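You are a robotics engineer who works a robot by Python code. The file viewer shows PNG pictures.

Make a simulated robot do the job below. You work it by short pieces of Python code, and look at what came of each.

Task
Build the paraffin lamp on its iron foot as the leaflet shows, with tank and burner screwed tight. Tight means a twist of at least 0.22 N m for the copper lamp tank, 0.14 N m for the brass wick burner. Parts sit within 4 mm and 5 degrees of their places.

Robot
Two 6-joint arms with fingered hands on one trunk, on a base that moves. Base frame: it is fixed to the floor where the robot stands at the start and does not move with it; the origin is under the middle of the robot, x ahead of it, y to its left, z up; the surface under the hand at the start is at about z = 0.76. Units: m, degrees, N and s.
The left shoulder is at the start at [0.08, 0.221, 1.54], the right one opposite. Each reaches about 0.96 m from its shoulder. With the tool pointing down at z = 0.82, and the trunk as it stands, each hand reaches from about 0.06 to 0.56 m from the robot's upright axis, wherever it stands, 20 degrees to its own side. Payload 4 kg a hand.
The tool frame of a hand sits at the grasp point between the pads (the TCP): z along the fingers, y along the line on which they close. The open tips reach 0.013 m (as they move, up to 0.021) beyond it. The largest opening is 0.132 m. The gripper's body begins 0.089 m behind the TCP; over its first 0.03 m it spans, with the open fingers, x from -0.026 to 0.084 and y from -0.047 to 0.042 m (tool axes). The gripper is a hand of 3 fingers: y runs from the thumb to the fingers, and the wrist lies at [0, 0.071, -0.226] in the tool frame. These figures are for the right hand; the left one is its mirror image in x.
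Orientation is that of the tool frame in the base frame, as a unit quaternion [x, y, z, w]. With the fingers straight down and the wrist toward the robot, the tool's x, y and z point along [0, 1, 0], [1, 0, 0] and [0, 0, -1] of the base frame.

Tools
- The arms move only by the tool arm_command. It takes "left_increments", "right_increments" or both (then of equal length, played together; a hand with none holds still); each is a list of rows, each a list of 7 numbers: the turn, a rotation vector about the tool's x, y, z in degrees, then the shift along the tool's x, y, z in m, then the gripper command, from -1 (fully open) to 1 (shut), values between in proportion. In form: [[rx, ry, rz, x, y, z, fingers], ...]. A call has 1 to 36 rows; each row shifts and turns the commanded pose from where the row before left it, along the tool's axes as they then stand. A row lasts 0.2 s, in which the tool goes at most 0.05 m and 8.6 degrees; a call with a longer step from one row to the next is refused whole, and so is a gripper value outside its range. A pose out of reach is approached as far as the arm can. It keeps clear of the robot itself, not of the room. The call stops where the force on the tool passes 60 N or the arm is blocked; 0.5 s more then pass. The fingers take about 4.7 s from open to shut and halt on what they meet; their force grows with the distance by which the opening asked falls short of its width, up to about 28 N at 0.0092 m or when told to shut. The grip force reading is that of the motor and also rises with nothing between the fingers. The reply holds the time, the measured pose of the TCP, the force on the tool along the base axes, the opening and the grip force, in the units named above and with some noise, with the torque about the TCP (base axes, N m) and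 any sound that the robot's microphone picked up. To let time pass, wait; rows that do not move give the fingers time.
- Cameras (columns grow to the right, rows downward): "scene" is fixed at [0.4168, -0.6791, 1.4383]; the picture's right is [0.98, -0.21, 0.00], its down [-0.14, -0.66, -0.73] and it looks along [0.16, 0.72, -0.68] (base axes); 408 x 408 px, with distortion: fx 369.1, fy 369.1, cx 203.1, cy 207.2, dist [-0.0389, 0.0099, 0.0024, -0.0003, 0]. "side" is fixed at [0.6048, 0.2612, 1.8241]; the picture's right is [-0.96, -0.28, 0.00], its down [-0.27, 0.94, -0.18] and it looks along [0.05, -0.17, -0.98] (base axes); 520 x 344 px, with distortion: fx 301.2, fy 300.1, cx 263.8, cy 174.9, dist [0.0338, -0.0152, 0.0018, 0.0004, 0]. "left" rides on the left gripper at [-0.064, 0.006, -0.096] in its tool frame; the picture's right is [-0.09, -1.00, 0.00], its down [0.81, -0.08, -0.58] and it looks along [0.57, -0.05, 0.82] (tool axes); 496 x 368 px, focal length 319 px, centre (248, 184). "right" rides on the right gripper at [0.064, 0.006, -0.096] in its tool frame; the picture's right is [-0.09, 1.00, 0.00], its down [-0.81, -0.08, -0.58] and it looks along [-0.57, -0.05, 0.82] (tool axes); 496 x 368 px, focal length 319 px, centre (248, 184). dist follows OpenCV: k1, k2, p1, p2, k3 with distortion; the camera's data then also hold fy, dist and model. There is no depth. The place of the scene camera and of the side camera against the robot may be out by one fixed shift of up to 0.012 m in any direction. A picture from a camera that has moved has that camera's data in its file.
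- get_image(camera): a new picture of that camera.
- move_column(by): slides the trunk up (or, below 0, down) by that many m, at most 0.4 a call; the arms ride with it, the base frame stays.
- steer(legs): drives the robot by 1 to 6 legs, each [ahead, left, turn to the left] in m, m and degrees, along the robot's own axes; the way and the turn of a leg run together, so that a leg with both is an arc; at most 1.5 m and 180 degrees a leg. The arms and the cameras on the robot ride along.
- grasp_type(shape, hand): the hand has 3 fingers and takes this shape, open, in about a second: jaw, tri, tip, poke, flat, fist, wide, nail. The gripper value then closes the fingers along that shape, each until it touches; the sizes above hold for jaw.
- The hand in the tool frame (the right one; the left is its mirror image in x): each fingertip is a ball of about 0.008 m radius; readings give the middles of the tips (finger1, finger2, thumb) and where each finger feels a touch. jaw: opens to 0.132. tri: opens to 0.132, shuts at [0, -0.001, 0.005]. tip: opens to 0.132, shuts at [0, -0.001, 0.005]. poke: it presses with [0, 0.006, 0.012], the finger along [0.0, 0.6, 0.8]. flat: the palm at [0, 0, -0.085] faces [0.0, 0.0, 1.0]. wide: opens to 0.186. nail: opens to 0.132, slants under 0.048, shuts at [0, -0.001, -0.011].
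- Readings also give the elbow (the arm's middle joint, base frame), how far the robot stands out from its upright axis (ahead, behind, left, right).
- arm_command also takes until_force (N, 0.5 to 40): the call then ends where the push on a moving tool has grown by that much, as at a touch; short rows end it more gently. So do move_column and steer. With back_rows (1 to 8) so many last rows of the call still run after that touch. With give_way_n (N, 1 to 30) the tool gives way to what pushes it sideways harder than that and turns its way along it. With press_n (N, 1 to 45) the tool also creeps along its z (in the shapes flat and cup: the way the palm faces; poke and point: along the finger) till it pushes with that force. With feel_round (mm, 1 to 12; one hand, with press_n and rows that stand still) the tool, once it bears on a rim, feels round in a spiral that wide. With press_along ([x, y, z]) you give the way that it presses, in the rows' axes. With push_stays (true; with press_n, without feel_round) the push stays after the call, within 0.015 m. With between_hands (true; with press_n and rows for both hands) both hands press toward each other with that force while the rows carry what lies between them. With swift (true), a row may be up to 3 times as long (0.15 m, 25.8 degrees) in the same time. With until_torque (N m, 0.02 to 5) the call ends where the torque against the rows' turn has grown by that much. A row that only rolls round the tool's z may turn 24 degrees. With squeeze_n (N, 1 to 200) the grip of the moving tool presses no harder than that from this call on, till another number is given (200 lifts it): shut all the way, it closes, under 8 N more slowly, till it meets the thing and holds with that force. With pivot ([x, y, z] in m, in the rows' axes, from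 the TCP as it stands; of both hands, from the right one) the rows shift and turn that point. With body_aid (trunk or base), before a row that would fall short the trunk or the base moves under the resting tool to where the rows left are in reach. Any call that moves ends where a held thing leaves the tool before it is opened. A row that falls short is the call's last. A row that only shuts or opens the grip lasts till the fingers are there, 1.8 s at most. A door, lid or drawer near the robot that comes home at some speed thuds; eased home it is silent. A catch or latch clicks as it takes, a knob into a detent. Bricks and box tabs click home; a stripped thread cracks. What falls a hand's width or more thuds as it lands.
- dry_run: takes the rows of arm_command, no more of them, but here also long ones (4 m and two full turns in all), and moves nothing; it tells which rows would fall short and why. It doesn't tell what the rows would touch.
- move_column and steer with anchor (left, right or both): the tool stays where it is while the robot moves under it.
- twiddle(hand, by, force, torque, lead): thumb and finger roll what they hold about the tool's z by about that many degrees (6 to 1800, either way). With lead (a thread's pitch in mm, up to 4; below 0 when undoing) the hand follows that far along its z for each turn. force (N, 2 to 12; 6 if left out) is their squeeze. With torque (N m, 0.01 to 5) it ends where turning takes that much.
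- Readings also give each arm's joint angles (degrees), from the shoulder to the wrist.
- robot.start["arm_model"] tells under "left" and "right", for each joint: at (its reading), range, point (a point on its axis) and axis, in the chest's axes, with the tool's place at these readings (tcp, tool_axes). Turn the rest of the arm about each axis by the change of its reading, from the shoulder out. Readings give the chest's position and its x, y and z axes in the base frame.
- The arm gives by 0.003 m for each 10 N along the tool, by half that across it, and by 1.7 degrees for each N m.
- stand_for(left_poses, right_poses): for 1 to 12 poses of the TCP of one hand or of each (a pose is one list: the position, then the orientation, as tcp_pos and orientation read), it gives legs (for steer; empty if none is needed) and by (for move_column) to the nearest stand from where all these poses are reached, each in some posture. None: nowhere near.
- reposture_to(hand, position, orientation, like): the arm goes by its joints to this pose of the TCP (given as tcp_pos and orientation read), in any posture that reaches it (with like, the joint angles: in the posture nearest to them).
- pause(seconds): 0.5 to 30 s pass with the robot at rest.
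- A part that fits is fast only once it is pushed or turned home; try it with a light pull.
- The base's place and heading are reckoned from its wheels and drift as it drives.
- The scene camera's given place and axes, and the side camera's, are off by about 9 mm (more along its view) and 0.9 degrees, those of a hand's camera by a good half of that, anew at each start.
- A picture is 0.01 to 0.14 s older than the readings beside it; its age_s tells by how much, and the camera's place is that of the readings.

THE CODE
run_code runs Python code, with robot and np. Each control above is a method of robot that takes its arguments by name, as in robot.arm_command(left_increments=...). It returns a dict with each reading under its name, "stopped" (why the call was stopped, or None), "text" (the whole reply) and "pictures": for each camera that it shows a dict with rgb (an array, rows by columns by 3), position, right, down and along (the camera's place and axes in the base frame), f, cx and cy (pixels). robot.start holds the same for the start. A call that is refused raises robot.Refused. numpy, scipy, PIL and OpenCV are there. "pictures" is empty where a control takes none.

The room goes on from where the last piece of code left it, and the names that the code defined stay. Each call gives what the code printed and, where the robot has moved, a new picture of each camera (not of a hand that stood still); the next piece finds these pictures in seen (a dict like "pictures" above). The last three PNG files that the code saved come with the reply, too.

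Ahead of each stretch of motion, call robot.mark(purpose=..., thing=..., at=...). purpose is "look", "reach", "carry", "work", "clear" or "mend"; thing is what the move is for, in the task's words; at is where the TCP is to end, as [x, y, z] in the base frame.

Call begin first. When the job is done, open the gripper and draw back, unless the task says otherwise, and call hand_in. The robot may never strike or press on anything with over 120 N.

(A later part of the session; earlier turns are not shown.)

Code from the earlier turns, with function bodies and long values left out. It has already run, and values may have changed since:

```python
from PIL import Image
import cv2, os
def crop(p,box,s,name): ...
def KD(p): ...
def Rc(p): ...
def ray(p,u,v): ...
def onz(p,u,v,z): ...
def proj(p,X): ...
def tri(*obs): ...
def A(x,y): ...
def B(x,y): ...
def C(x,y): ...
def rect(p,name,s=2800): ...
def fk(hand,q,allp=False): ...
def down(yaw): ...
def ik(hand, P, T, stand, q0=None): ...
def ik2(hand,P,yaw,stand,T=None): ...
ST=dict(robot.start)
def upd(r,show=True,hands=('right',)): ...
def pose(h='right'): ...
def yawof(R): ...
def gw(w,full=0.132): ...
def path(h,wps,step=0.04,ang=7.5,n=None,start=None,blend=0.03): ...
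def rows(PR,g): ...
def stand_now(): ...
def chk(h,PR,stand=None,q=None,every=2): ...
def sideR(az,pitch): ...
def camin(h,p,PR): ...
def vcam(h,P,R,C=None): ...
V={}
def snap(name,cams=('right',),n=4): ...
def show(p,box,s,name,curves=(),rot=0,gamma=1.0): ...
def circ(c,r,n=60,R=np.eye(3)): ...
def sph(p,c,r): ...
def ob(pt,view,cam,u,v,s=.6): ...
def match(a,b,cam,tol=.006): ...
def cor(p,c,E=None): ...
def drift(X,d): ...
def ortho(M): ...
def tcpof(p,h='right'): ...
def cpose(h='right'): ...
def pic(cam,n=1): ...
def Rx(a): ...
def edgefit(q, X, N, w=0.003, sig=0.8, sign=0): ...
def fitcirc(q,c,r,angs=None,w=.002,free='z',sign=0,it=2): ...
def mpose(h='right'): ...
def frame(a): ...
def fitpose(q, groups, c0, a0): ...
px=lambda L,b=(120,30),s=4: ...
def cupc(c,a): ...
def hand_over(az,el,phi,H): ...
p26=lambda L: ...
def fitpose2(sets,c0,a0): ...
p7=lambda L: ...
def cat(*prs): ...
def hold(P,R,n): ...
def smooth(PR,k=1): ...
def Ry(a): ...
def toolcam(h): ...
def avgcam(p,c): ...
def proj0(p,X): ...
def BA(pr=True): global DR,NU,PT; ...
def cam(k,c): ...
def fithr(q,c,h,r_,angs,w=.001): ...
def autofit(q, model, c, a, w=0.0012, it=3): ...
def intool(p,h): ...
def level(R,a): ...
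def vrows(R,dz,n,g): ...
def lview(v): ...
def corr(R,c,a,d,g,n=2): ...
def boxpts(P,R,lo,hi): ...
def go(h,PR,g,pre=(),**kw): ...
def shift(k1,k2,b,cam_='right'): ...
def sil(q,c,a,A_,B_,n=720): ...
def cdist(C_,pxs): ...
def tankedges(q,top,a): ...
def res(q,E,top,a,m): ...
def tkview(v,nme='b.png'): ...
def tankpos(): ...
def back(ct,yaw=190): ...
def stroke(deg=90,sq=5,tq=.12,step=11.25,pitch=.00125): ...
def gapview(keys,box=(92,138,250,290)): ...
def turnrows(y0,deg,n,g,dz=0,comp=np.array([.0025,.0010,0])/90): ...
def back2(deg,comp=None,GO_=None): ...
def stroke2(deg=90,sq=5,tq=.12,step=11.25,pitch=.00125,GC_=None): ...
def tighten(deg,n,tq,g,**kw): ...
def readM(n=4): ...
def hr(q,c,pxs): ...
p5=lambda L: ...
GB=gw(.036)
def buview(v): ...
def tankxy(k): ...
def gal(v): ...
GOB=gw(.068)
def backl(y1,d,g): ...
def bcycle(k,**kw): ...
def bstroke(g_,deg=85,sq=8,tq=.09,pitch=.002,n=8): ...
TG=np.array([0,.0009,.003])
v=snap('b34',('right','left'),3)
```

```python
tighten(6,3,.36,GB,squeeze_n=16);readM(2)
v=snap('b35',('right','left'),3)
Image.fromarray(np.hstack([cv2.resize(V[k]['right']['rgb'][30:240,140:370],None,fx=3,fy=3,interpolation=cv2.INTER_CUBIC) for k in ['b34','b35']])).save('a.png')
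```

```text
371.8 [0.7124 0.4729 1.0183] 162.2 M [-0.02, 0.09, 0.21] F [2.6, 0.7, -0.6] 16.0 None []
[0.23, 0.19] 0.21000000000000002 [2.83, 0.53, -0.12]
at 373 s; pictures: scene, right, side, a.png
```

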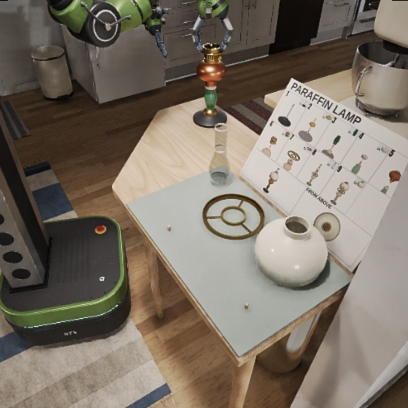

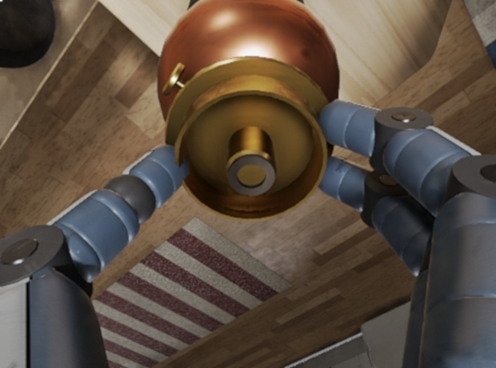

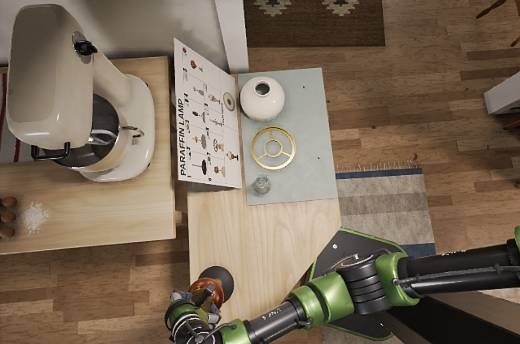

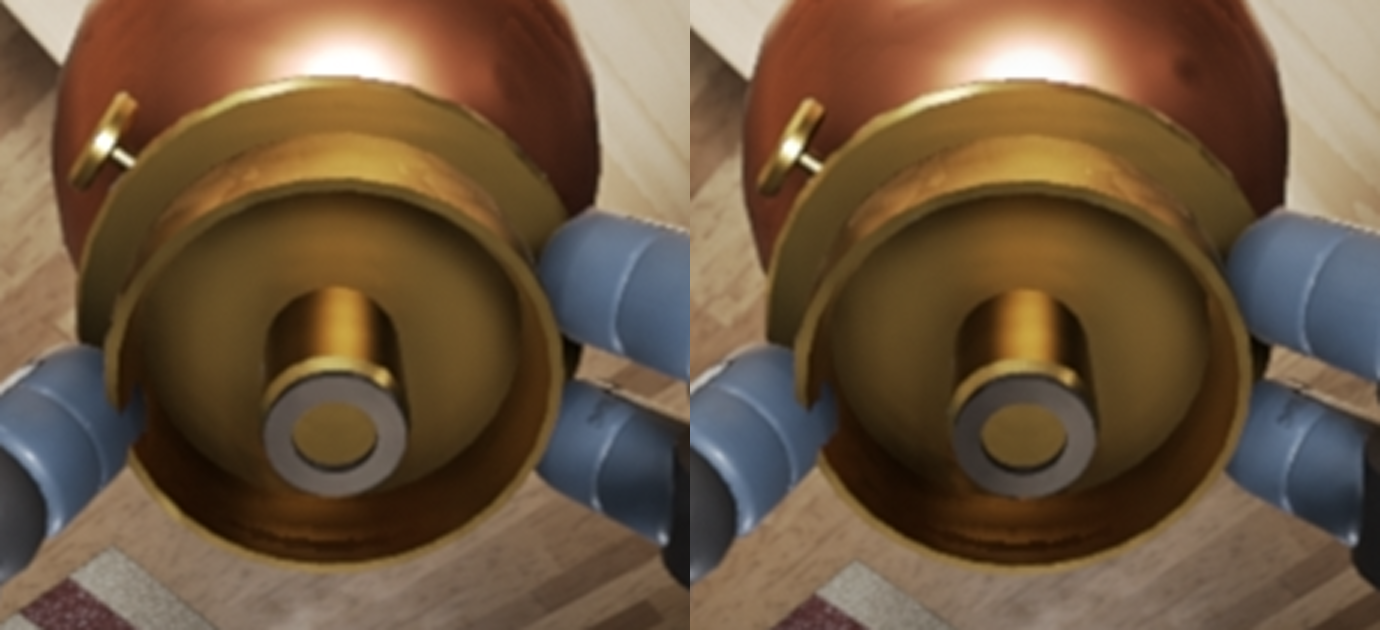

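```python
print(stand_now(),ST['trunk travel left (down, up)'],ST['right_joint angles'])
print([ (j.get('range')) for j in robot.start['arm_model']['right']['joints']] if 'joints' in robot.start['arm_model']['right'] else robot.start['arm_model']['right'])
s0=list(stand_now())
for dz in (0,.13):
    s=list(s0);s[3]+=dz
    for nm,P in [('ring',[.653,-.033,.77]),('chim',[.6525,.1135,.93]),('shade',[.7356,-.188,.875]),('lampring',[.7125,.472,1.05]),('lampchim',[.7125,.472,1.21]),('lampshade',[.7125,.472,1.32])]:
        out=[]
        for y in range(30,211,15):
            q,e=ik2('right',np.array(P),y,s);out.append('%d:%s'%(y,'ok(%d,%d)'%(q[5],q[6]) if e<1e-3 else '--'))
        print(dz,nm,' '.join(out))
```

```text
(0.0842, 0.3703, -0.2, 1.4495) [-0.699, 0.141] [-35.8, 34.7, 0.0, 76.4, -31.0, -85.0, -130.8]
{'at': [-6.5, 47.81, 0.0, 28.09, 4.61, -115.5, 6.99], 'range': [[-107.0, 107.0], [-66.0, 124.0], [0.0, 0.0], [2.0, 147.0], [-164.0, 164.0], [-115.0, 115.0], [-172.0, 172.0]], 'point': [[0.0738, -0.2212, 0.1], [0.0742, -0.2212, -0.0036], [0.1573, -0.2117, -0.0789], [0.3764, -0.1867, -0.2262], [0.4729, -0.1758, -0.2893], [0.6972, -0.1502, -0.3452], [0.6526, -0.1502, -0.3991]], 'axis': [[0.0038, 0.0002, -1.0], [0.1133, -0.9936, 0.0002], [0.0, 0.0, 0.0], [0.1133, -0.9936, 0.0002], [0.9645, 0.1099, -0.2401], [0.0937, -0.9925, -0.0779], [-0.638, 0.0002, -0.77]], 'slides': [False, False, False, False, False, False, False], 'tcp': [0.6279, -0.1501, -0.5712], 'tool_axes': [[0.0, 1.0, 0.0002], [1.0, 0.0, 0.0062], [0.0062, 0.0002, -1.0]]}
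0 ring 30:-- 45:ok(-88,-50) 60:ok(-85,-64) 75:ok(-78,-77) 90:ok(-71,-90) 105:ok(-62,-104) 120:ok(-53,-120) 135:ok(-46,-139) 150:ok(-41,-163) 165:-- 180:ok(-44,146) 195:ok(-51,125) 210:ok(-60,108)
0 chim 30:-- 45:-- 60:-- 75:ok(-112,-84) 90:ok(-104,-97) 105:ok(-95,-109) 120:ok(-87,-121) 135:ok(-79,-135) 150:ok(-73,-150) 165:ok(-70,-167) 180:-- 195:ok(-71,157) 210:ok(-76,141)
0 shade 30:-- 45:-- 60:-- 75:-- 90:ok(-59,-96) 105:ok(-56,-116) 120:ok(-50,-135) 135:ok(-46,-157) 150:-- 165:-- 180:ok(-50,134) 195:ok(-56,115) 210:ok(-58,94)
0 lampring 30:-- 45:-- 60:-- 75:-- 90:-- 105:ok(-112,-81) 120:ok(-106,-94) 135:ok(-99,-108) 150:ok(-92,-121) 165:ok(-85,-134) 180:-- 195:-- 210:--
0 lampchim 30:-- 45:-- 60:-- 75:-- 90:-- 105:-- 120:-- 135:ok(-112,-120) 150:ok(-107,-132) 165:ok(-102,-144) 180:-- 195:-- 210:--
0 lampshade 30:-- 45:-- 60:-- 75:-- 90:-- 105:-- 120:-- 135:-- 150:ok(-114,-138) 165:ok(-110,-149) 180:-- 195:-- 210:--
0.13 ring 30:-- 45:-- 60:-- 75:-- 90:-- 105:-- 120:-- 135:-- 150:-- 165:-- 180:-- 195:-- 210:--
0.13 chim 30:ok(-110,-31) 45:ok(-107,-44) 60:ok(-101,-57) 75:ok(-95,-70) 90:ok(-87,-82) 105:ok(-78,-95) 120:ok(-69,-108) 135:ok(-61,-123) 150:ok(-53,-141) 165:ok(-48,-163) 180:-- 195:ok(-51,150) 210:ok(-57,131)
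0.13 shade 30:-- 45:-- 60:-- 75:-- 90:-- 105:-- 120:-- 135:-- 150:-- 165:-- 180:-- 195:-- 210:--
0.13 lampring 30:-- 45:-- 60:-- 75:-- 90:-- 105:-- 120:ok(-88,-79) 135:ok(-82,-94) 150:ok(-76,-109) 165:ok(-69,-124) 180:-- 195:-- 210:--
0.13 lampchim 30:-- 45:-- 60:-- 75:-- 90:-- 105:-- 120:ok(-109,-97) 135:ok(-102,-110) 150:ok(-95,-123) 165:ok(-89,-136) 180:-- 195:-- 210:--
0.13 lampshade 30:-- 45:-- 60:-- 75:-- 90:-- 105:-- 120:-- 135:ok(-111,-119) 150:ok(-105,-131) 165:ok(-100,-143) 180:-- 195:-- 210:--
at 373 s; pictures: none, as the robot has not moved
```

```python
for dz in (0,.04,.07):
    s=list(s0);s[3]+=dz
    for xy in [(.654,-.035),(.60,-.02),(.60,.12)]:
      for z in (.765,.85,.92,1.0,1.05):
        out=[]
        for y in (45,55,65,75,90,105,120):
            q,e=ik2('right',np.array([*xy,z]),y,s);out.append('%d:%s'%(y,'(%d,%d)'%(q[3],q[5]) if e<1e-3 else '--'))
        print(dz,xy,z,' '.join(out))
```

```text
0 (0.654, -0.035) 0.765 45:(18,-84) 55:(30,-84) 65:(38,-81) 75:(44,-77) 90:(51,-70) 105:(56,-61) 120:(61,-52)
0 (0.654, -0.035) 0.85 45:(55,-105) 55:(59,-101) 65:(63,-96) 75:(66,-91) 90:(71,-82) 105:(76,-74) 120:(79,-66)
0 (0.654, -0.035) 0.92 45:-- 55:(72,-110) 65:(75,-105) 75:(78,-100) 90:(83,-91) 105:(87,-83) 120:(90,-76)
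0 (0.654, -0.035) 1.0 45:-- 55:-- 65:(85,-114) 75:(88,-109) 90:(92,-101) 105:(96,-93) 120:(99,-87)
0 (0.654, -0.035) 1.05 45:-- 55:-- 65:-- 75:(92,-114) 90:(97,-106) 105:(100,-99) 120:(103,-93)
0 (0.6, -0.02) 0.765 45:(52,-97) 55:(55,-93) 65:(59,-88) 75:(62,-82) 90:(67,-74) 105:(71,-64) 120:(74,-55)
0 (0.6, -0.02) 0.85 45:(72,-110) 55:(75,-105) 65:(77,-100) 75:(80,-94) 90:(84,-85) 105:(88,-76) 120:(91,-68)
0 (0.6, -0.02) 0.92 45:-- 55:(86,-114) 65:(88,-109) 75:(91,-103) 90:(95,-94) 105:(98,-86) 120:(101,-78)
0 (0.6, -0.02) 1.0 45:-- 55:-- 65:-- 75:(100,-112) 90:(104,-104) 105:(107,-96) 120:(110,-90)
0 (0.6, -0.02) 1.05 45:-- 55:-- 65:-- 75:-- 90:(108,-110) 105:(112,-103) 120:(115,-97)
0 (0.6, 0.12) 0.765 45:(56,-106) 55:(59,-103) 65:(62,-98) 75:(65,-94) 90:(69,-86) 105:(73,-77) 120:(77,-67)
0 (0.6, 0.12) 0.85 45:-- 55:-- 65:(80,-111) 75:(82,-106) 90:(86,-97) 105:(90,-88) 120:(93,-79)
0 (0.6, 0.12) 0.92 45:-- 55:-- 65:-- 75:(93,-114) 90:(97,-106) 105:(100,-97) 120:(103,-88)
0 (0.6, 0.12) 1.0 45:-- 55:-- 65:-- 75:-- 90:-- 105:(109,-107) 120:(113,-99)
0 (0.6, 0.12) 1.05 45:-- 55:-- 65:-- 75:-- 90:-- 105:(114,-113) 120:(117,-105)
0.04 (0.654, -0.035) 0.765 45:-- 55:-- 65:-- 75:(17,-65) 90:(34,-62) 105:(43,-54) 120:(48,-45)
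0.04 (0.654, -0.035) 0.85 45:(44,-98) 55:(49,-94) 65:(53,-90) 75:(57,-85) 90:(63,-77) 105:(68,-68) 120:(71,-60)
0.04 (0.654, -0.035) 0.92 45:(62,-110) 55:(65,-105) 65:(69,-100) 75:(72,-95) 90:(77,-86) 105:(81,-78) 120:(84,-70)
0.04 (0.654, -0.035) 1.0 45:-- 55:-- 65:(81,-110) 75:(84,-104) 90:(88,-96) 105:(92,-88) 120:(95,-81)
0.04 (0.654, -0.035) 1.05 45:-- 55:-- 65:-- 75:(89,-110) 90:(93,-102) 105:(97,-95) 120:(100,-88)
0.04 (0.6, -0.02) 0.765 45:(36,-88) 55:(41,-85) 65:(46,-81) 75:(50,-76) 90:(56,-67) 105:(60,-58) 120:(64,-49)
0.04 (0.6, -0.02) 0.85 45:(64,-104) 55:(67,-100) 65:(70,-94) 75:(73,-89) 90:(77,-80) 105:(80,-71) 120:(83,-62)
0.04 (0.6, -0.02) 0.92 45:(77,-114) 55:(80,-109) 65:(83,-104) 75:(85,-98) 90:(89,-89) 105:(93,-80) 120:(95,-72)
0.04 (0.6, -0.02) 1.0 45:-- 55:-- 65:(94,-113) 75:(96,-108) 90:(100,-99) 105:(103,-91) 120:(106,-84)
0.04 (0.6, -0.02) 1.05 45:-- 55:-- 65:-- 75:(101,-113) 90:(105,-105) 105:(108,-98) 120:(111,-91)
0.04 (0.6, 0.12) 0.765 45:(42,-97) 55:(46,-95) 65:(50,-91) 75:(53,-87) 90:(58,-80) 105:(63,-71) 120:(67,-61)
0.04 (0.6, 0.12) 0.85 45:(67,-114) 55:(70,-110) 65:(72,-105) 75:(75,-100) 90:(79,-92) 105:(82,-83) 120:(86,-73)
0.04 (0.6, 0.12) 0.92 45:-- 55:-- 65:-- 75:(87,-110) 90:(91,-101) 105:(94,-92) 120:(98,-83)
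0.04 (0.6, 0.12) 1.0 45:-- 55:-- 65:-- 75:-- 90:(102,-111) 105:(105,-102) 120:(108,-94)
0.04 (0.6, 0.12) 1.05 45:-- 55:-- 65:-- 75:-- 90:-- 105:(110,-108) 120:(114,-100)
0.07 (0.654, -0.035) 0.765 45:-- 55:-- 65:-- 75:-- 90:-- 105:(25,-46) 120:(35,-39)
0.07 (0.654, -0.035) 0.85 45:(31,-91) 55:(38,-88) 65:(44,-85) 75:(49,-80) 90:(55,-72) 105:(60,-63) 120:(65,-55)
0.07 (0.654, -0.035) 0.92 45:(55,-105) 55:(59,-101) 65:(63,-96) 75:(66,-91) 90:(71,-82) 105:(76,-74) 120:(79,-66)
0.07 (0.654, -0.035) 1.0 45:-- 55:(73,-112) 65:(77,-106) 75:(80,-101) 90:(84,-93) 105:(88,-84) 120:(91,-77)
0.07 (0.654, -0.035) 1.05 45:-- 55:-- 65:(83,-112) 75:(86,-107) 90:(90,-98) 105:(94,-91) 120:(97,-84)
0.07 (0.6, -0.02) 0.765 45:-- 55:(21,-75) 65:(31,-73) 75:(38,-70) 90:(45,-62) 105:(51,-53) 120:(55,-44)
0.07 (0.6, -0.02) 0.85 45:(56,-99) 55:(59,-95) 65:(63,-90) 75:(66,-85) 90:(70,-76) 105:(74,-67) 120:(77,-58)
0.07 (0.6, -0.02) 0.92 45:(72,-110) 55:(75,-105) 65:(77,-100) 75:(80,-94) 90:(84,-85) 105:(88,-76) 120:(91,-68)
0.07 (0.6, -0.02) 1.0 45:-- 55:-- 65:(90,-110) 75:(92,-104) 90:(96,-95) 105:(100,-87) 120:(102,-79)
0.07 (0.6, -0.02) 1.05 45:-- 55:-- 65:-- 75:(98,-110) 90:(102,-102) 105:(105,-94) 120:(108,-87)
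0.07 (0.6, 0.12) 0.765 45:(24,-87) 55:(31,-86) 65:(37,-84) 75:(42,-81) 90:(48,-74) 105:(54,-66) 120:(58,-57)
0.07 (0.6, 0.12) 0.85 45:(60,-109) 55:(63,-105) 65:(65,-101) 75:(68,-96) 90:(72,-88) 105:(76,-79) 120:(80,-69)
0.07 (0.6, 0.12) 0.92 45:-- 55:-- 65:(80,-111) 75:(82,-106) 90:(86,-97) 105:(90,-88) 120:(93,-79)
0.07 (0.6, 0.12) 1.0 45:-- 55:-- 65:-- 75:-- 90:(98,-107) 105:(101,-98) 120:(105,-90)
0.07 (0.6, 0.12) 1.05 45:-- 55:-- 65:-- 75:-- 90:(104,-113) 105:(107,-104) 120:(110,-96)
at 373 s; pictures: none, as the robot has not moved
```

```python
robot.mark(purpose='clear',thing='brass wick burner',at=[.7124,.473,1.05])
upd(robot.arm_command(right_increments=[[0,0,0,0,0,0,GOB]]),show=False)
v=snap('b36',('right','left'),4);gB=gal(v);P,R=mpose();GALW=P+R@gB[0];print('gallery top',GALW,gB)
upd(robot.grasp_type(shape='wide',hand='right'))
robot.mark(purpose='reach',thing='brass shade ring',at=[.653,-.033,.77])
PR=smooth(path('right',[([.711,.465,1.06],down(157)),([.70,.38,1.06],down(143)),([.665,.12,1.02],down(108)),([.645,-.04,1.0],down(78)),([.65,-.035,.87],down(56))],step=.045,ang=7),1)
go('right',PR,-1)
v=snap('r0',('right','left','scene','side'),4)
show(v['right'],(0,0,496,368),2,'a.png',gamma=.8)
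```

```text
gallery top [0.713  0.4725 1.015 ] (array([-0.0009, -0.0004,  0.0039]), 0.0276, 0.00012)
stopped: None clock 374.9
right [0.7131 0.4716 1.0185] yaw 161.9 z [-0.002  0.003 -1.   ] F [-0.8, -0.1, 0.3] M [0.0, 0.01, 0.0] w 0.1852 gf 0.1
  tips [[0.0124, 0.1005, -0.0108], [-0.0118, 0.1009, -0.011], [0.0008, -0.1023, -0.0138]] q [-35.8, 34.7, 0.0, 76.4, -31.1, -85.0, -130.6]
stopped: None clock 379.9
right [ 0.6483 -0.0328  0.8684] yaw 55.8 z [ 0.003  0.003 -1.   ] F [0.4, 0.0, -0.6] M [0.03, -0.03, 0.0] w 0.1845 gf 0.0
  tips [[0.0108, 0.1017, -0.0115], [-0.0118, 0.1025, -0.0119], [0.0008, -0.1023, -0.0138]] q [13.9, 23.8, 0.0, 68.5, -37.8, -104.2, -75.5]
  extra {"right joints allow a turn about the tool's z of": [20.0, -90.0]}
at 380 s; pictures: scene, right, side, a.png
```

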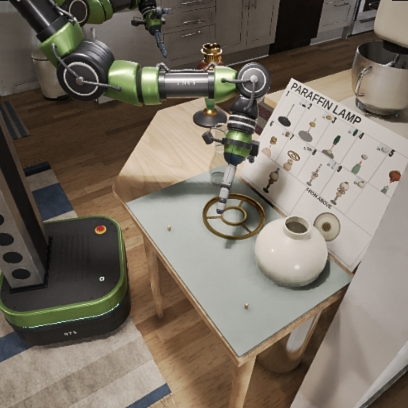

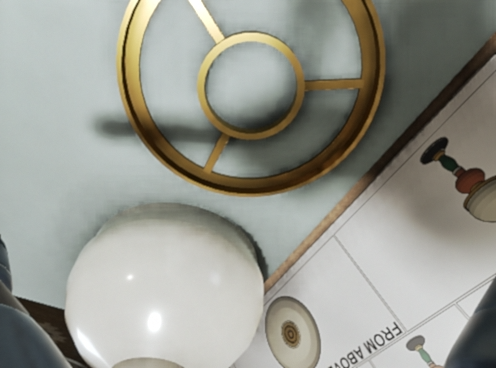

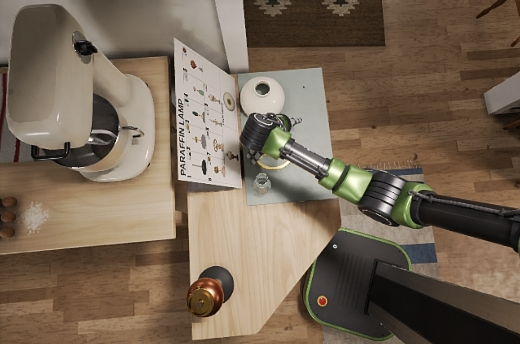

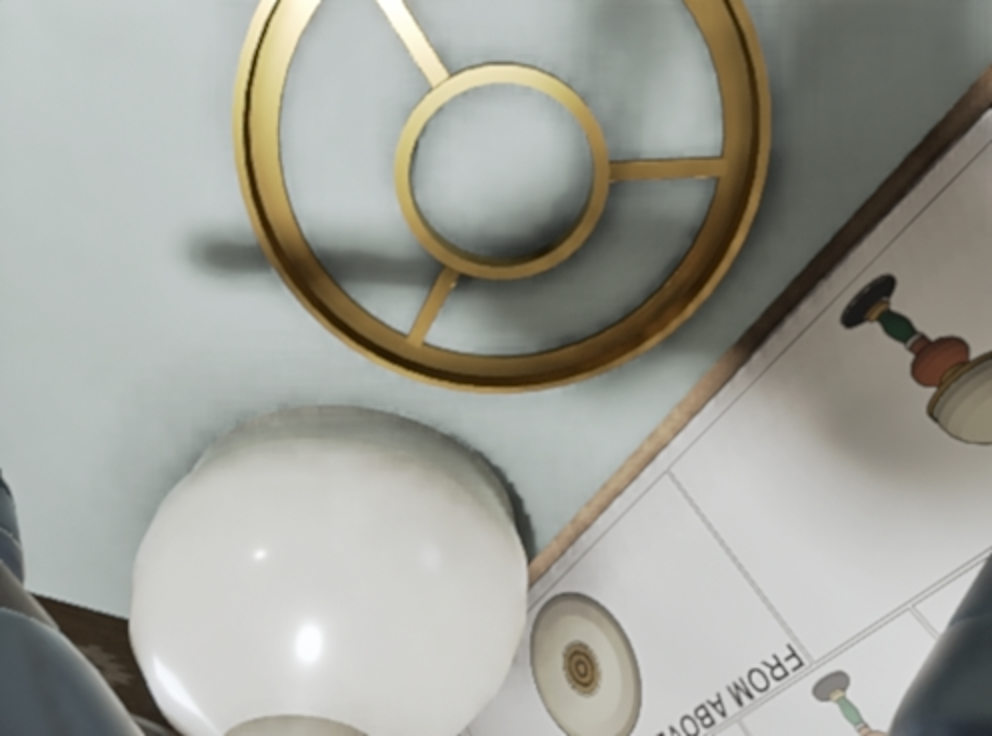

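```python
q=cam('r0','right')
c=onz(q,251,86,.775);print(c)
A=np.arange(0,360,6)
for r_,z in [(.0290,.775),(.033,.775)]:
    print(fitcirc(q,np.r_[c[:2],z],r_,angs=A,free='r',w=.0015,it=4))
show(q,(100,0,400,210),4,'a.png',[circ([c[0],c[1],z],r_) for r_,z in[(.029,.775),(.033,.775),(.0795,.779),(.069,.771)]],gamma=.8)
```

```text
[ 0.6498 -0.0316  0.775 ]
(array([ 0.6509, -0.0303,  0.775 ]), np.float64(0.02936), 0.00068)
(array([ 0.6499, -0.0328,  0.775 ]), np.float64(0.03063), 0.00048)
at 380 s; pictures: a.png
```

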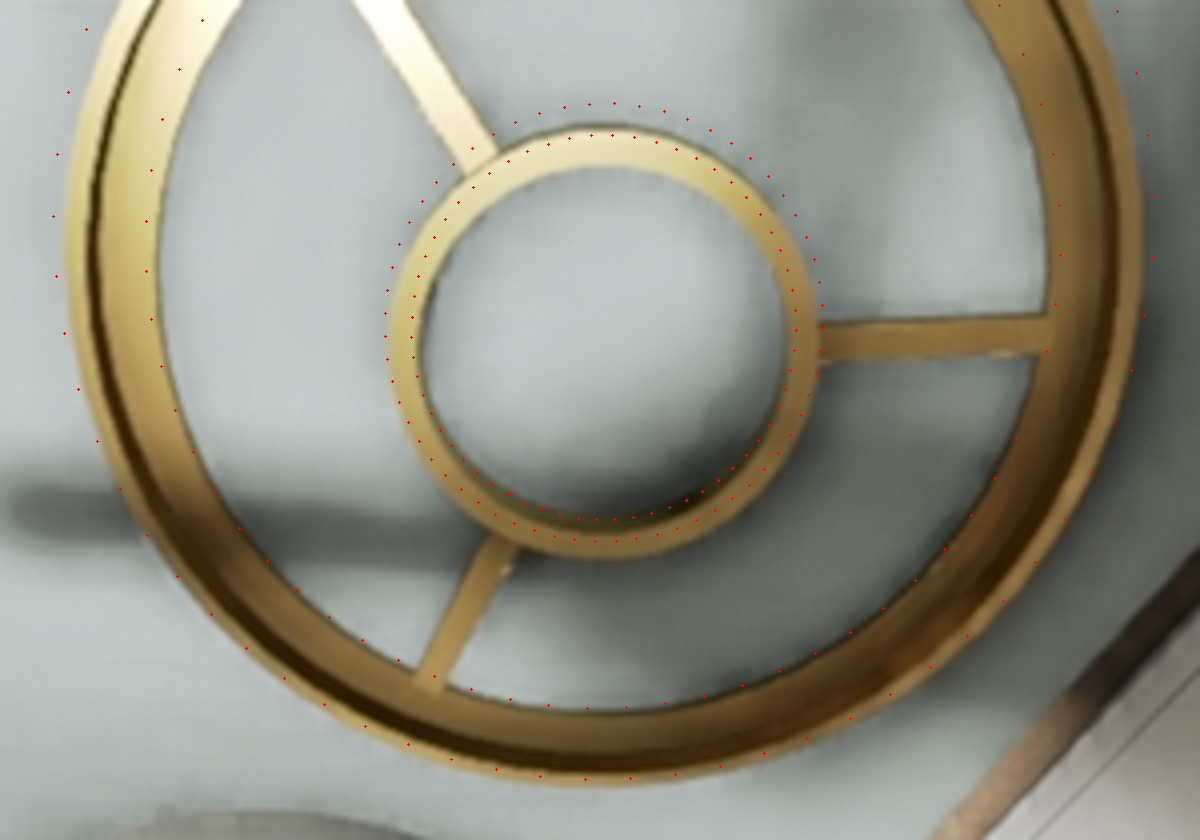

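```python
c=onz(q,251,89.5,.775);print(c)
res={}
for nm,r_,z in [('hubin',.0280,.775),('hubout',.0325,.775),('ledge',.0675,.771),('rim',.078,.779)]:
    AA=np.array([a for a in A if 3<proj(q,np.array([[c[0]+(r_+.002)*np.cos(np.radians(a)),c[1]+(r_+.002)*np.sin(np.radians(a)),z]]))[0][1]])
    res[nm]=fitcirc(q,np.r_[c[:2],z],r_,angs=AA,free='r',w=.0012,it=5);print(nm,res[nm])
show(q,(100,0,400,210),4,'a.png',[circ(x[0],x[1],90) for x in res.values()],gamma=.8)
print(q['position'])
qs=cam('r0','scene');show(qs,(190,150,290,250),9,'b.png',[circ(x[0],x[1],60) for x in res.values()],gamma=.8)
```

```text
[ 0.6514 -0.033   0.775 ]
hubin (array([ 0.6522, -0.0338,  0.775 ]), np.float64(0.02843), 8e-05)
hubout (array([ 0.6523, -0.0338,  0.775 ]), np.float64(0.03277), 8e-05)
ledge (array([ 0.651 , -0.0331,  0.771 ]), np.float64(0.06722), 0.00012)
rim (array([ 0.652 , -0.0335,  0.779 ]), np.float64(0.07857), 0.00014)
[0.6001 0.0055 0.9672]
at 380 s; pictures: a.png, b.png
```

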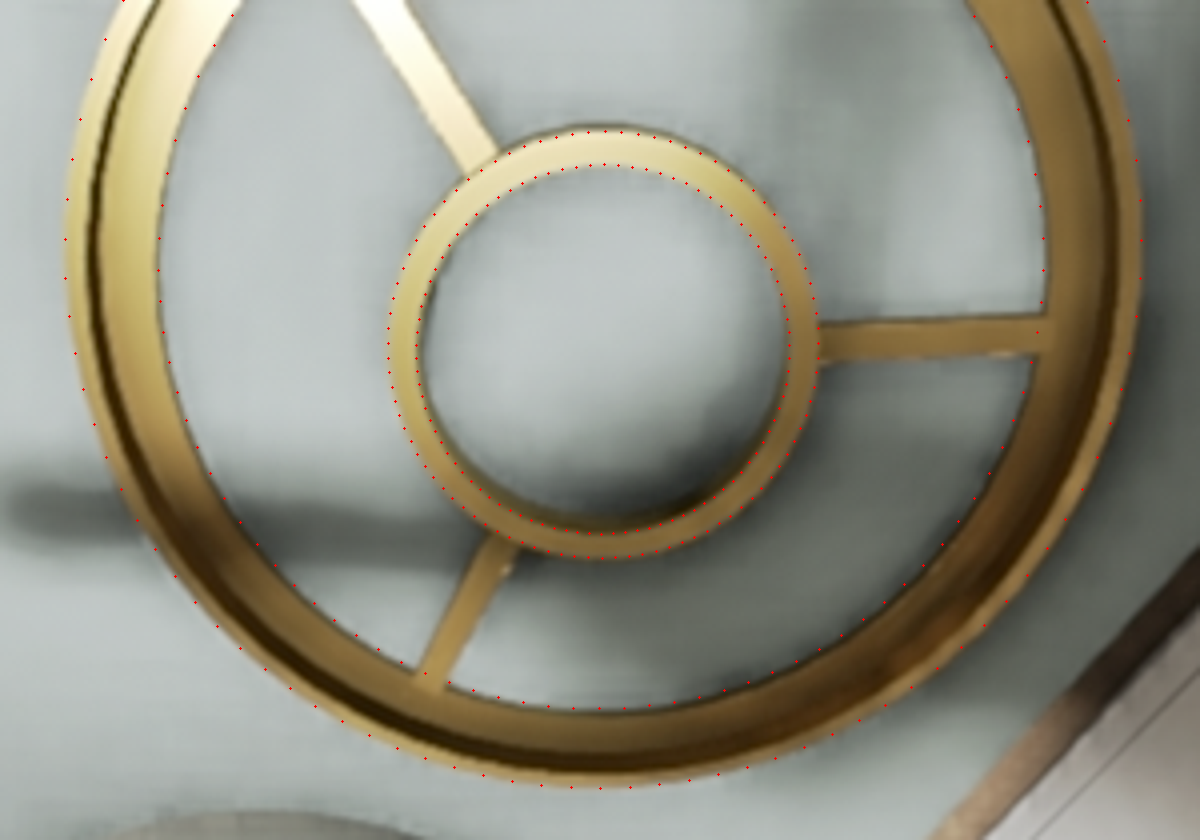

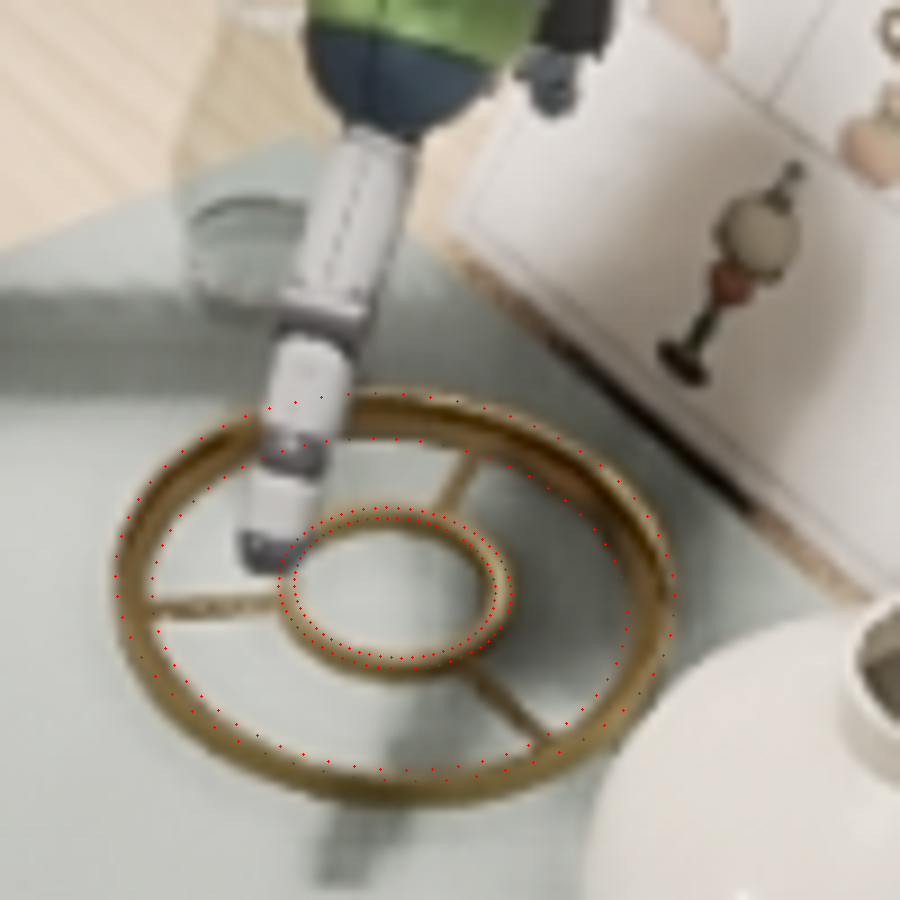

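```python
RC=np.array([.652,-.0336])
GW0=gw(.168,.186)
go('right',path('right',[([*(RC+[.0003,.0003]),.792],down(56))],step=.025),GW0)
v=snap('r1',('right','scene','side'),4)
q=intool(v['right'],'right');P,R=mpose();c=R.T@(np.r_[RC,.775]-P);print(c)
print(fitcirc(q,c,.0328,angs=A,free='z',w=.0015,it=5),fitcirc(q,c,.0284,angs=A,free='z',w=.0015,it=5))
show(q,(0,0,496,368),2,'a.png',[circ(c,.0328),circ(c-[0,0,.004],.0786)],gamma=.8)
show(v['scene'],(170,120,310,260),6,'b.png',gamma=.8)
```

```text
stopped: None clock 381.4
right [ 0.6524 -0.0328  0.7903] yaw 55.8 z [ 0.001  0.004 -1.   ] F [0.6, 0.1, 0.2] M [-0.01, -0.03, 0.0] w 0.1679 gf 0.0
  tips [[0.0114, 0.0921, -0.0068], [-0.012, 0.0919, -0.0065], [-0.0007, -0.0929, -0.0079]] q [13.8, 28.0, 0.0, 48.5, -36.4, -91.7, -65.9]
  extra {"right joints allow a turn about the tool's z of": [40.0, -90.0]}
[ 0.0004 -0.0001  0.0158]
(array([-0.0001, -0.0002,  0.0158]), 0.0328, 5e-05) (array([-0.    , -0.0001,  0.0158]), 0.0284, 5e-05)
at 381 s; pictures: scene, right, side, a.png, b.png
```

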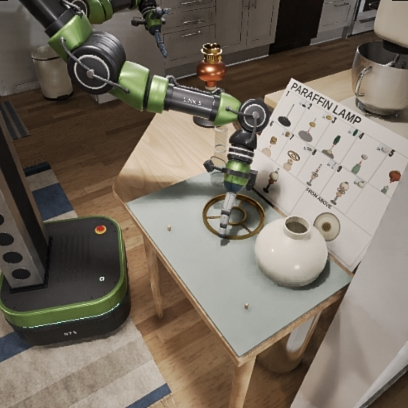

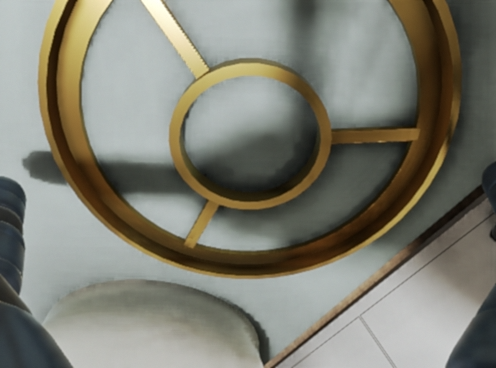

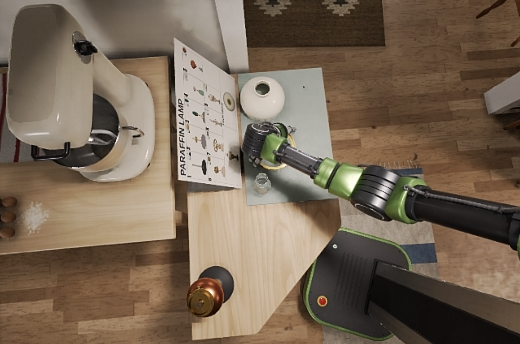

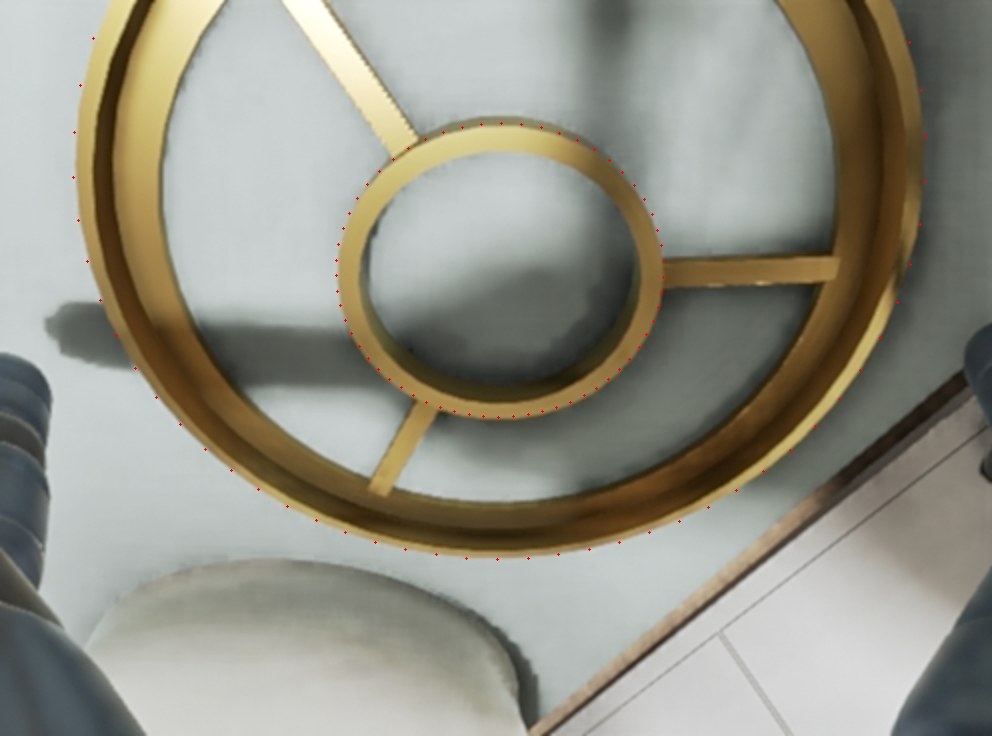

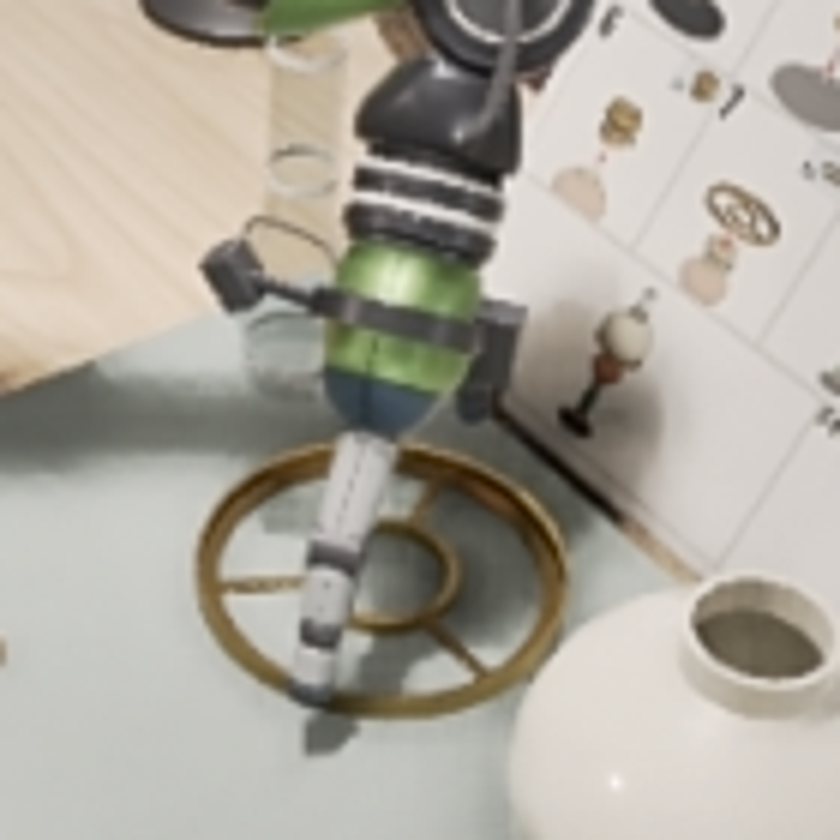

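```python
for u,w in [(530,730),(960,372)]: print('mat edge',onz(q,u/2,w/2,.0225))
L=[onz(q,u/2,w/2,.0225) for u,w in [(540,735),(968,392)]];print('leaflet edge',L)
d=(L[1]-L[0])[:2];d/=np.linalg.norm(d);n=np.array([-d[1],d[0]])
print('dist of finger2 centre',(np.array([-.012,.092])-L[0][:2])@n)
AA=np.arange(100,261,5)
for nm,r_,z in [('rim out',.0782,.012),('rim in',.0755,.012)]:
    print(nm,fitcirc(q,[0,0,z],r_,angs=np.arange(66,295,6),free='r',w=.0008,it=4))
```

```text
mat edge [-0.1941 -0.0071  0.0225]
mat edge [-0.0351  0.1047  0.0225]
leaflet edge [array([-0.1985, -0.0035,  0.0225]), array([-0.0414,  0.1085,  0.0225])]
dist of finger2 centre -0.030486063941043553
rim out (array([ 0.0004, -0.0002,  0.012 ]), np.float64(0.07834), 0.00011)
rim in (array([ 0.0003, -0.0004,  0.012 ]), np.float64(0.0755), 8e-05)
at 381 s; pictures: none, as the robot has not moved
```

```python
GW1=gw(.164,.186)
r=upd(robot.arm_command(right_increments=[[0,0,0,0,0,.0045,GW1]]*3+[[0,0,0,0,0,.001,GW1]]*11,until_force=2.0))
v=snap('r2',('right',),3)
q=intool(v['right'],'right')
def hub(v,z0):
    q=intool(v['right'],'right');return fitcirc(q,[0,0,z0],.0328,angs=A,free='z',w=.0015,it=5),fitcirc(q,[0,0,z0],.0284,angs=A,free='z',w=.0015,it=5)
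z0=.0158-(.7903-pose()[0][2]);print(z0,hub(v,z0))
```

```text
stopped: stopped in row 5 (right hand): the force on the tool changed by as much as was asked; the commanded pose now lies on the row's line, as far along as the tool got clock 382.8
right [ 0.6521 -0.0346  0.7823] yaw 55.8 z [ 0.003  0.003 -1.   ] F [0.0, -0.3, 0.2] M [0.03, 0.0, 0.01] w 0.1663 gf 0.2
  tips [[0.0119, 0.0901, -0.0056], [-0.0123, 0.0905, -0.0051], [0.0001, -0.0905, -0.0065]] q [13.9, 29.0, 0.0, 45.2, -36.4, -89.7, -64.5]
  extra {"right joints allow a turn about the tool's z of": [30.0, -90.0], 'stopped in row 5 (right hand)': "the force on the tool changed by as much as was asked; the commanded pose now lies on the row's line, as far along as the tool got"}
0.0077999999999999944 ((array([0.0003, 0.0005, 0.0063]), 0.0328, 5e-05), (array([0.0005, 0.0005, 0.0062]), 0.0284, 6e-05))
at 383 s; pictures: scene, right, side
```

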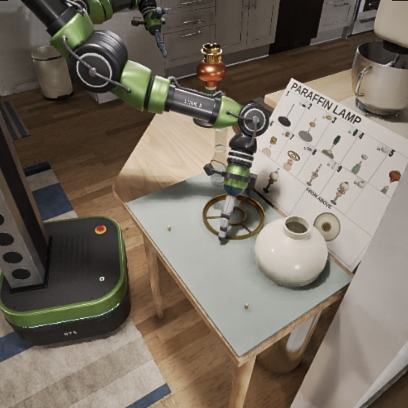

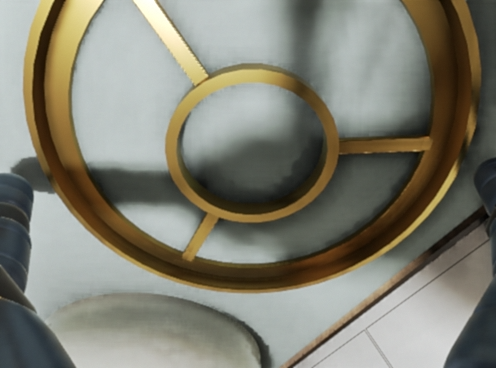

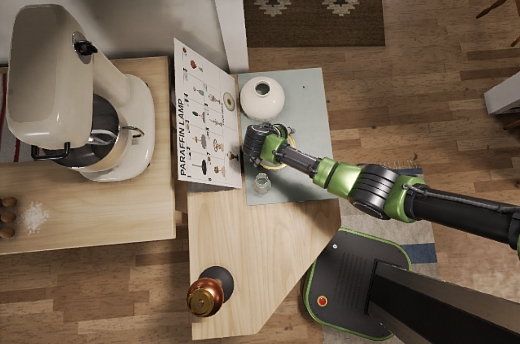

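```python
v=snap('r2',('right','scene','side'),4)
Image.fromarray(np.hstack([cv2.resize(V[k]['scene']['rgb'][80:260,170:310],None,fx=5,fy=5,interpolation=cv2.INTER_CUBIC) for k in ['r1','r2']])).save('a.png')
Image.fromarray(np.hstack([cv2.resize(V[k]['side']['rgb'][90:220,215:335],None,fx=6,fy=6,interpolation=cv2.INTER_CUBIC) for k in ['r1','r2']])).save('b.png')
print(r['text']);print(ST['right_elbow'])
```

```text
clock: 382.8
left_tcp_pos: [0.5908, 0.691, 0.9967]
left_orientation: [0.722, 0.069, 0.063, 0.686]
left_ft_force: [0.7, 0.1, -0.1]
left_moment: [-0.02, -0.03, 0.0]
left_width: 0.1318
left_grip_force: 0.2
left_shape: jaw
left_fingertips: [[-0.0119, 0.0743, 0.0061], [0.0123, 0.0736, 0.0058], [-0.0001, -0.0744, 0.0042]]
left_joint angles: [40.1, 16.5, 0.0, 77.6, 44.0, -113.6, -108.3]
left_elbow: [0.275, 0.6797, 1.0968]
right_tcp_pos: [0.6521, -0.0346, 0.7823]
right_orientation: [0.294, 0.956, 0.002, 0.001]
right_ft_force: [0.0, -0.3, 0.2]
right_moment: [0.03, 0.0, 0.01]
right_width: 0.1663
right_grip_force: 0.2
right_shape: wide
right_fingertips: [[0.0119, 0.0901, -0.0056], [-0.0123, 0.0905, -0.0051], [0.0001, -0.0905, -0.0065]]
right_joint angles: [13.9, 29.0, 0.0, 45.2, -36.4, -89.7, -64.5]
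right_elbow: [0.3735, 0.0948, 1.1354]
right joints allow a turn about the tool's z of: [30.0, -90.0]
trunk travel left (down, up): [-0.699, 0.141]
robot x, y, heading: [0.0842, 0.3703, -0.2]
stands out: [0.659, 0.29, 0.608, 0.491]
chest position: [0.0983, 0.3779, 1.4496]
chest axes: [[1.0, -0.0032, -0.0093], [0.0032, 1.0, -0.007], [0.0093, 0.007, 0.9999]]
stopped in row 5 (right hand): the force on the tool changed by as much as was asked; the commanded pose now lies on the row's line, as far along as the tool got
[0.3735, 0.0948, 1.1354]
at 383 s; pictures: a.png, b.png
```

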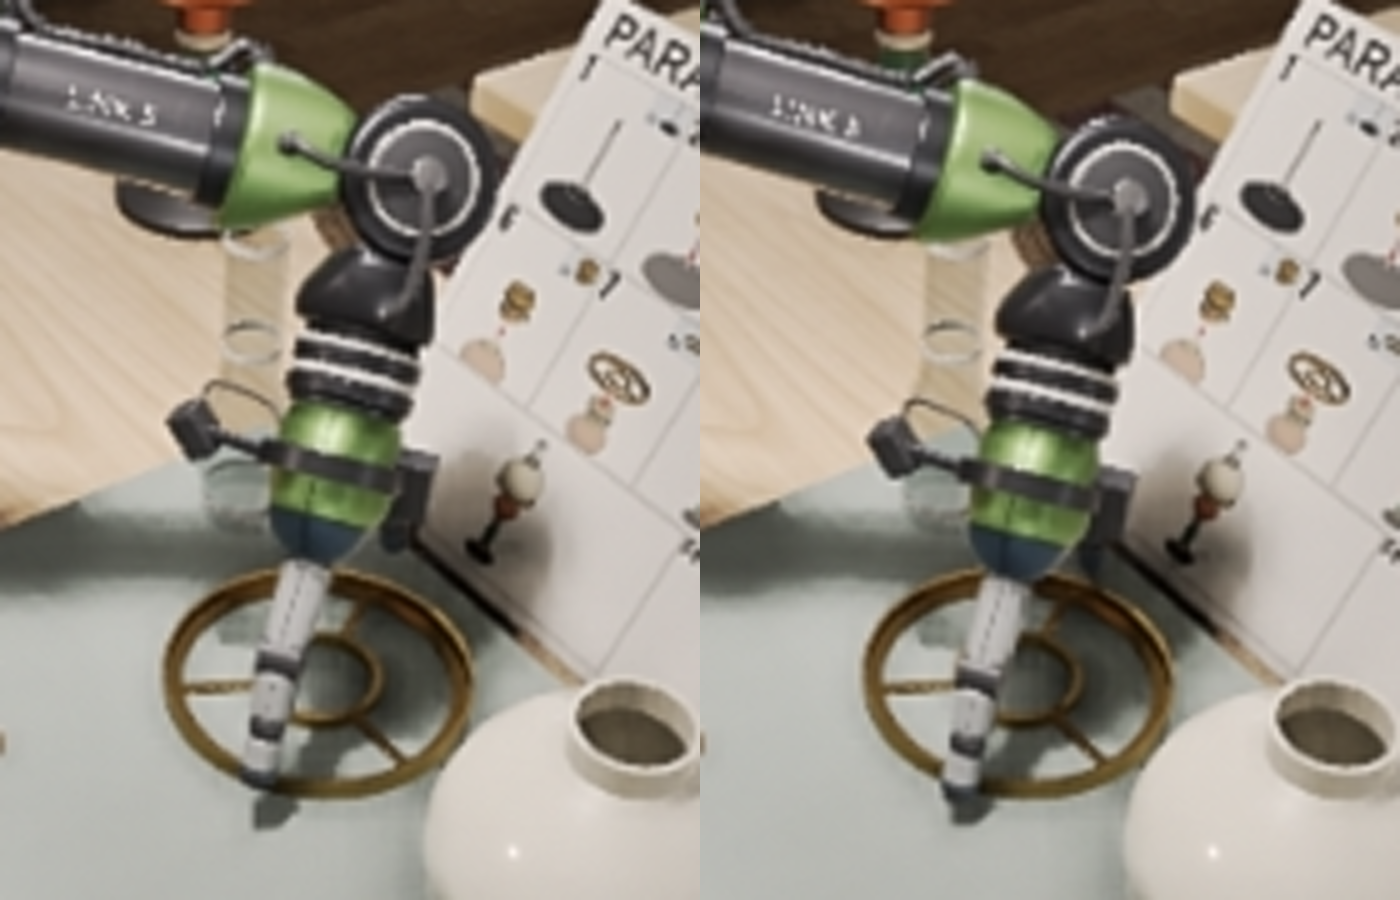

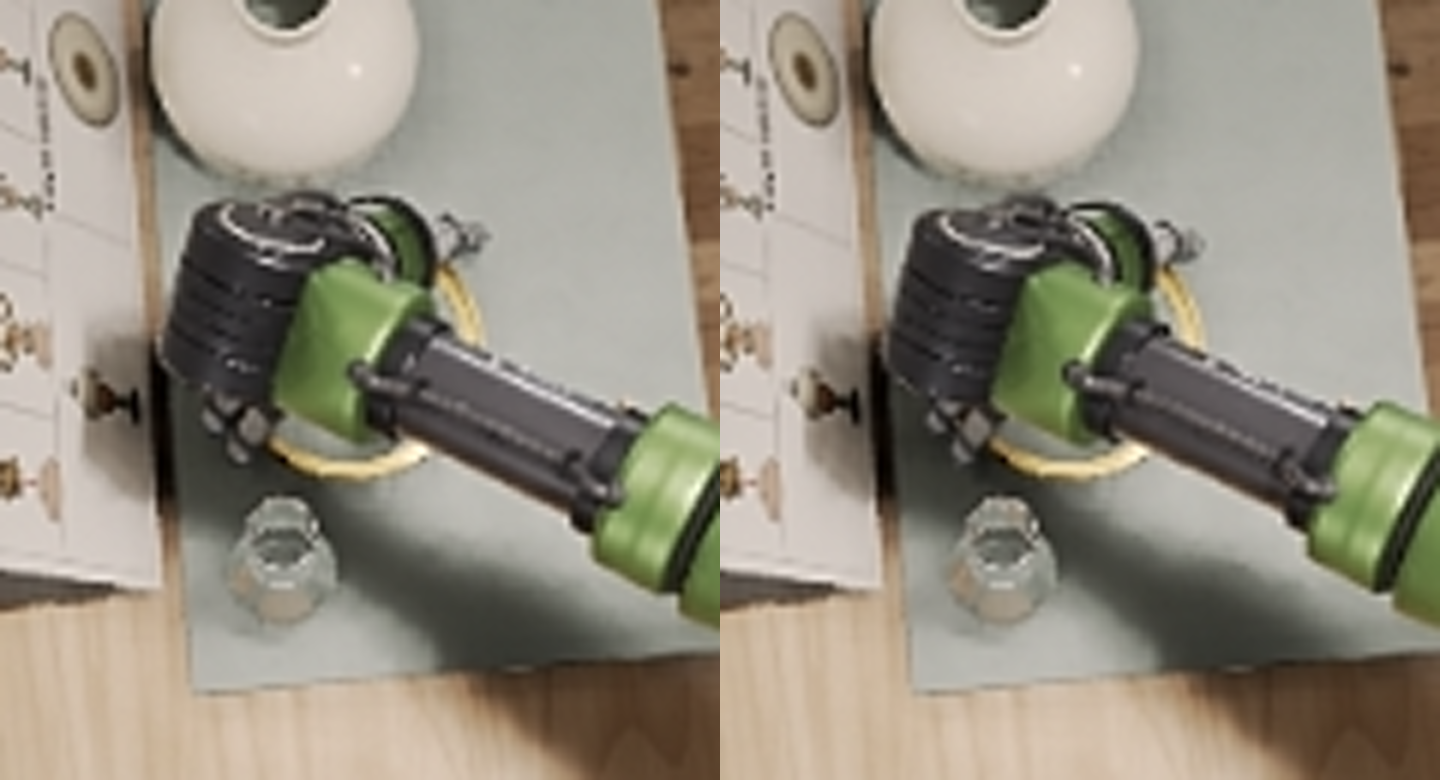

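```python
zprev=pose()[0][2]
r=upd(robot.arm_command(right_increments=[[0,0,0,.00015,.00025,.002,GW1]]*3+[[0,0,0,0,0,.001,GW1]]*8,until_force=3.0))
v=snap('r3',('right',),3)
z0=.0063-(.781-pose()[0][2]);print(z0,hub(v,z0))
```

```text
stopped: stopped in row 11 (right hand): the force on the tool changed by as much as was asked; the commanded pose now lies on the row's line, as far along as the tool got clock 385.7
right [ 0.6525 -0.0325  0.7704] yaw 55.8 z [ 0.004  0.001 -1.   ] F [-1.1, -0.6, 6.4] M [-0.05, -0.01, -0.04] w 0.161 gf 7.9
  tips [[0.0124, 0.0873, -0.0031], [-0.0118, 0.0868, -0.0025], [-0.0003, -0.0864, -0.0039]] q [13.8, 30.4, 0.0, 41.0, -36.6, -87.6, -62.7]
  extra {'right_touch': [[0.012, 0.0826, -0.001], [-0.012, 0.0829, -0.0021], [-0.0006, -0.0837, -0.0014]], "right joints allow a turn about the tool's z of": [20.0, -100.0], 'stopped in row 11 (right hand)': "the force on the tool changed by as much as was asked; the commanded pose now lies on the row's line, as far along as the tool got"}
-0.004300000000000054 ((array([ 0.0004,  0.0003, -0.0031]), 0.0328, 5e-05), (array([ 0.0007,  0.0003, -0.0033]), 0.0284, 5e-05))
at 386 s; pictures: scene, right, side
```

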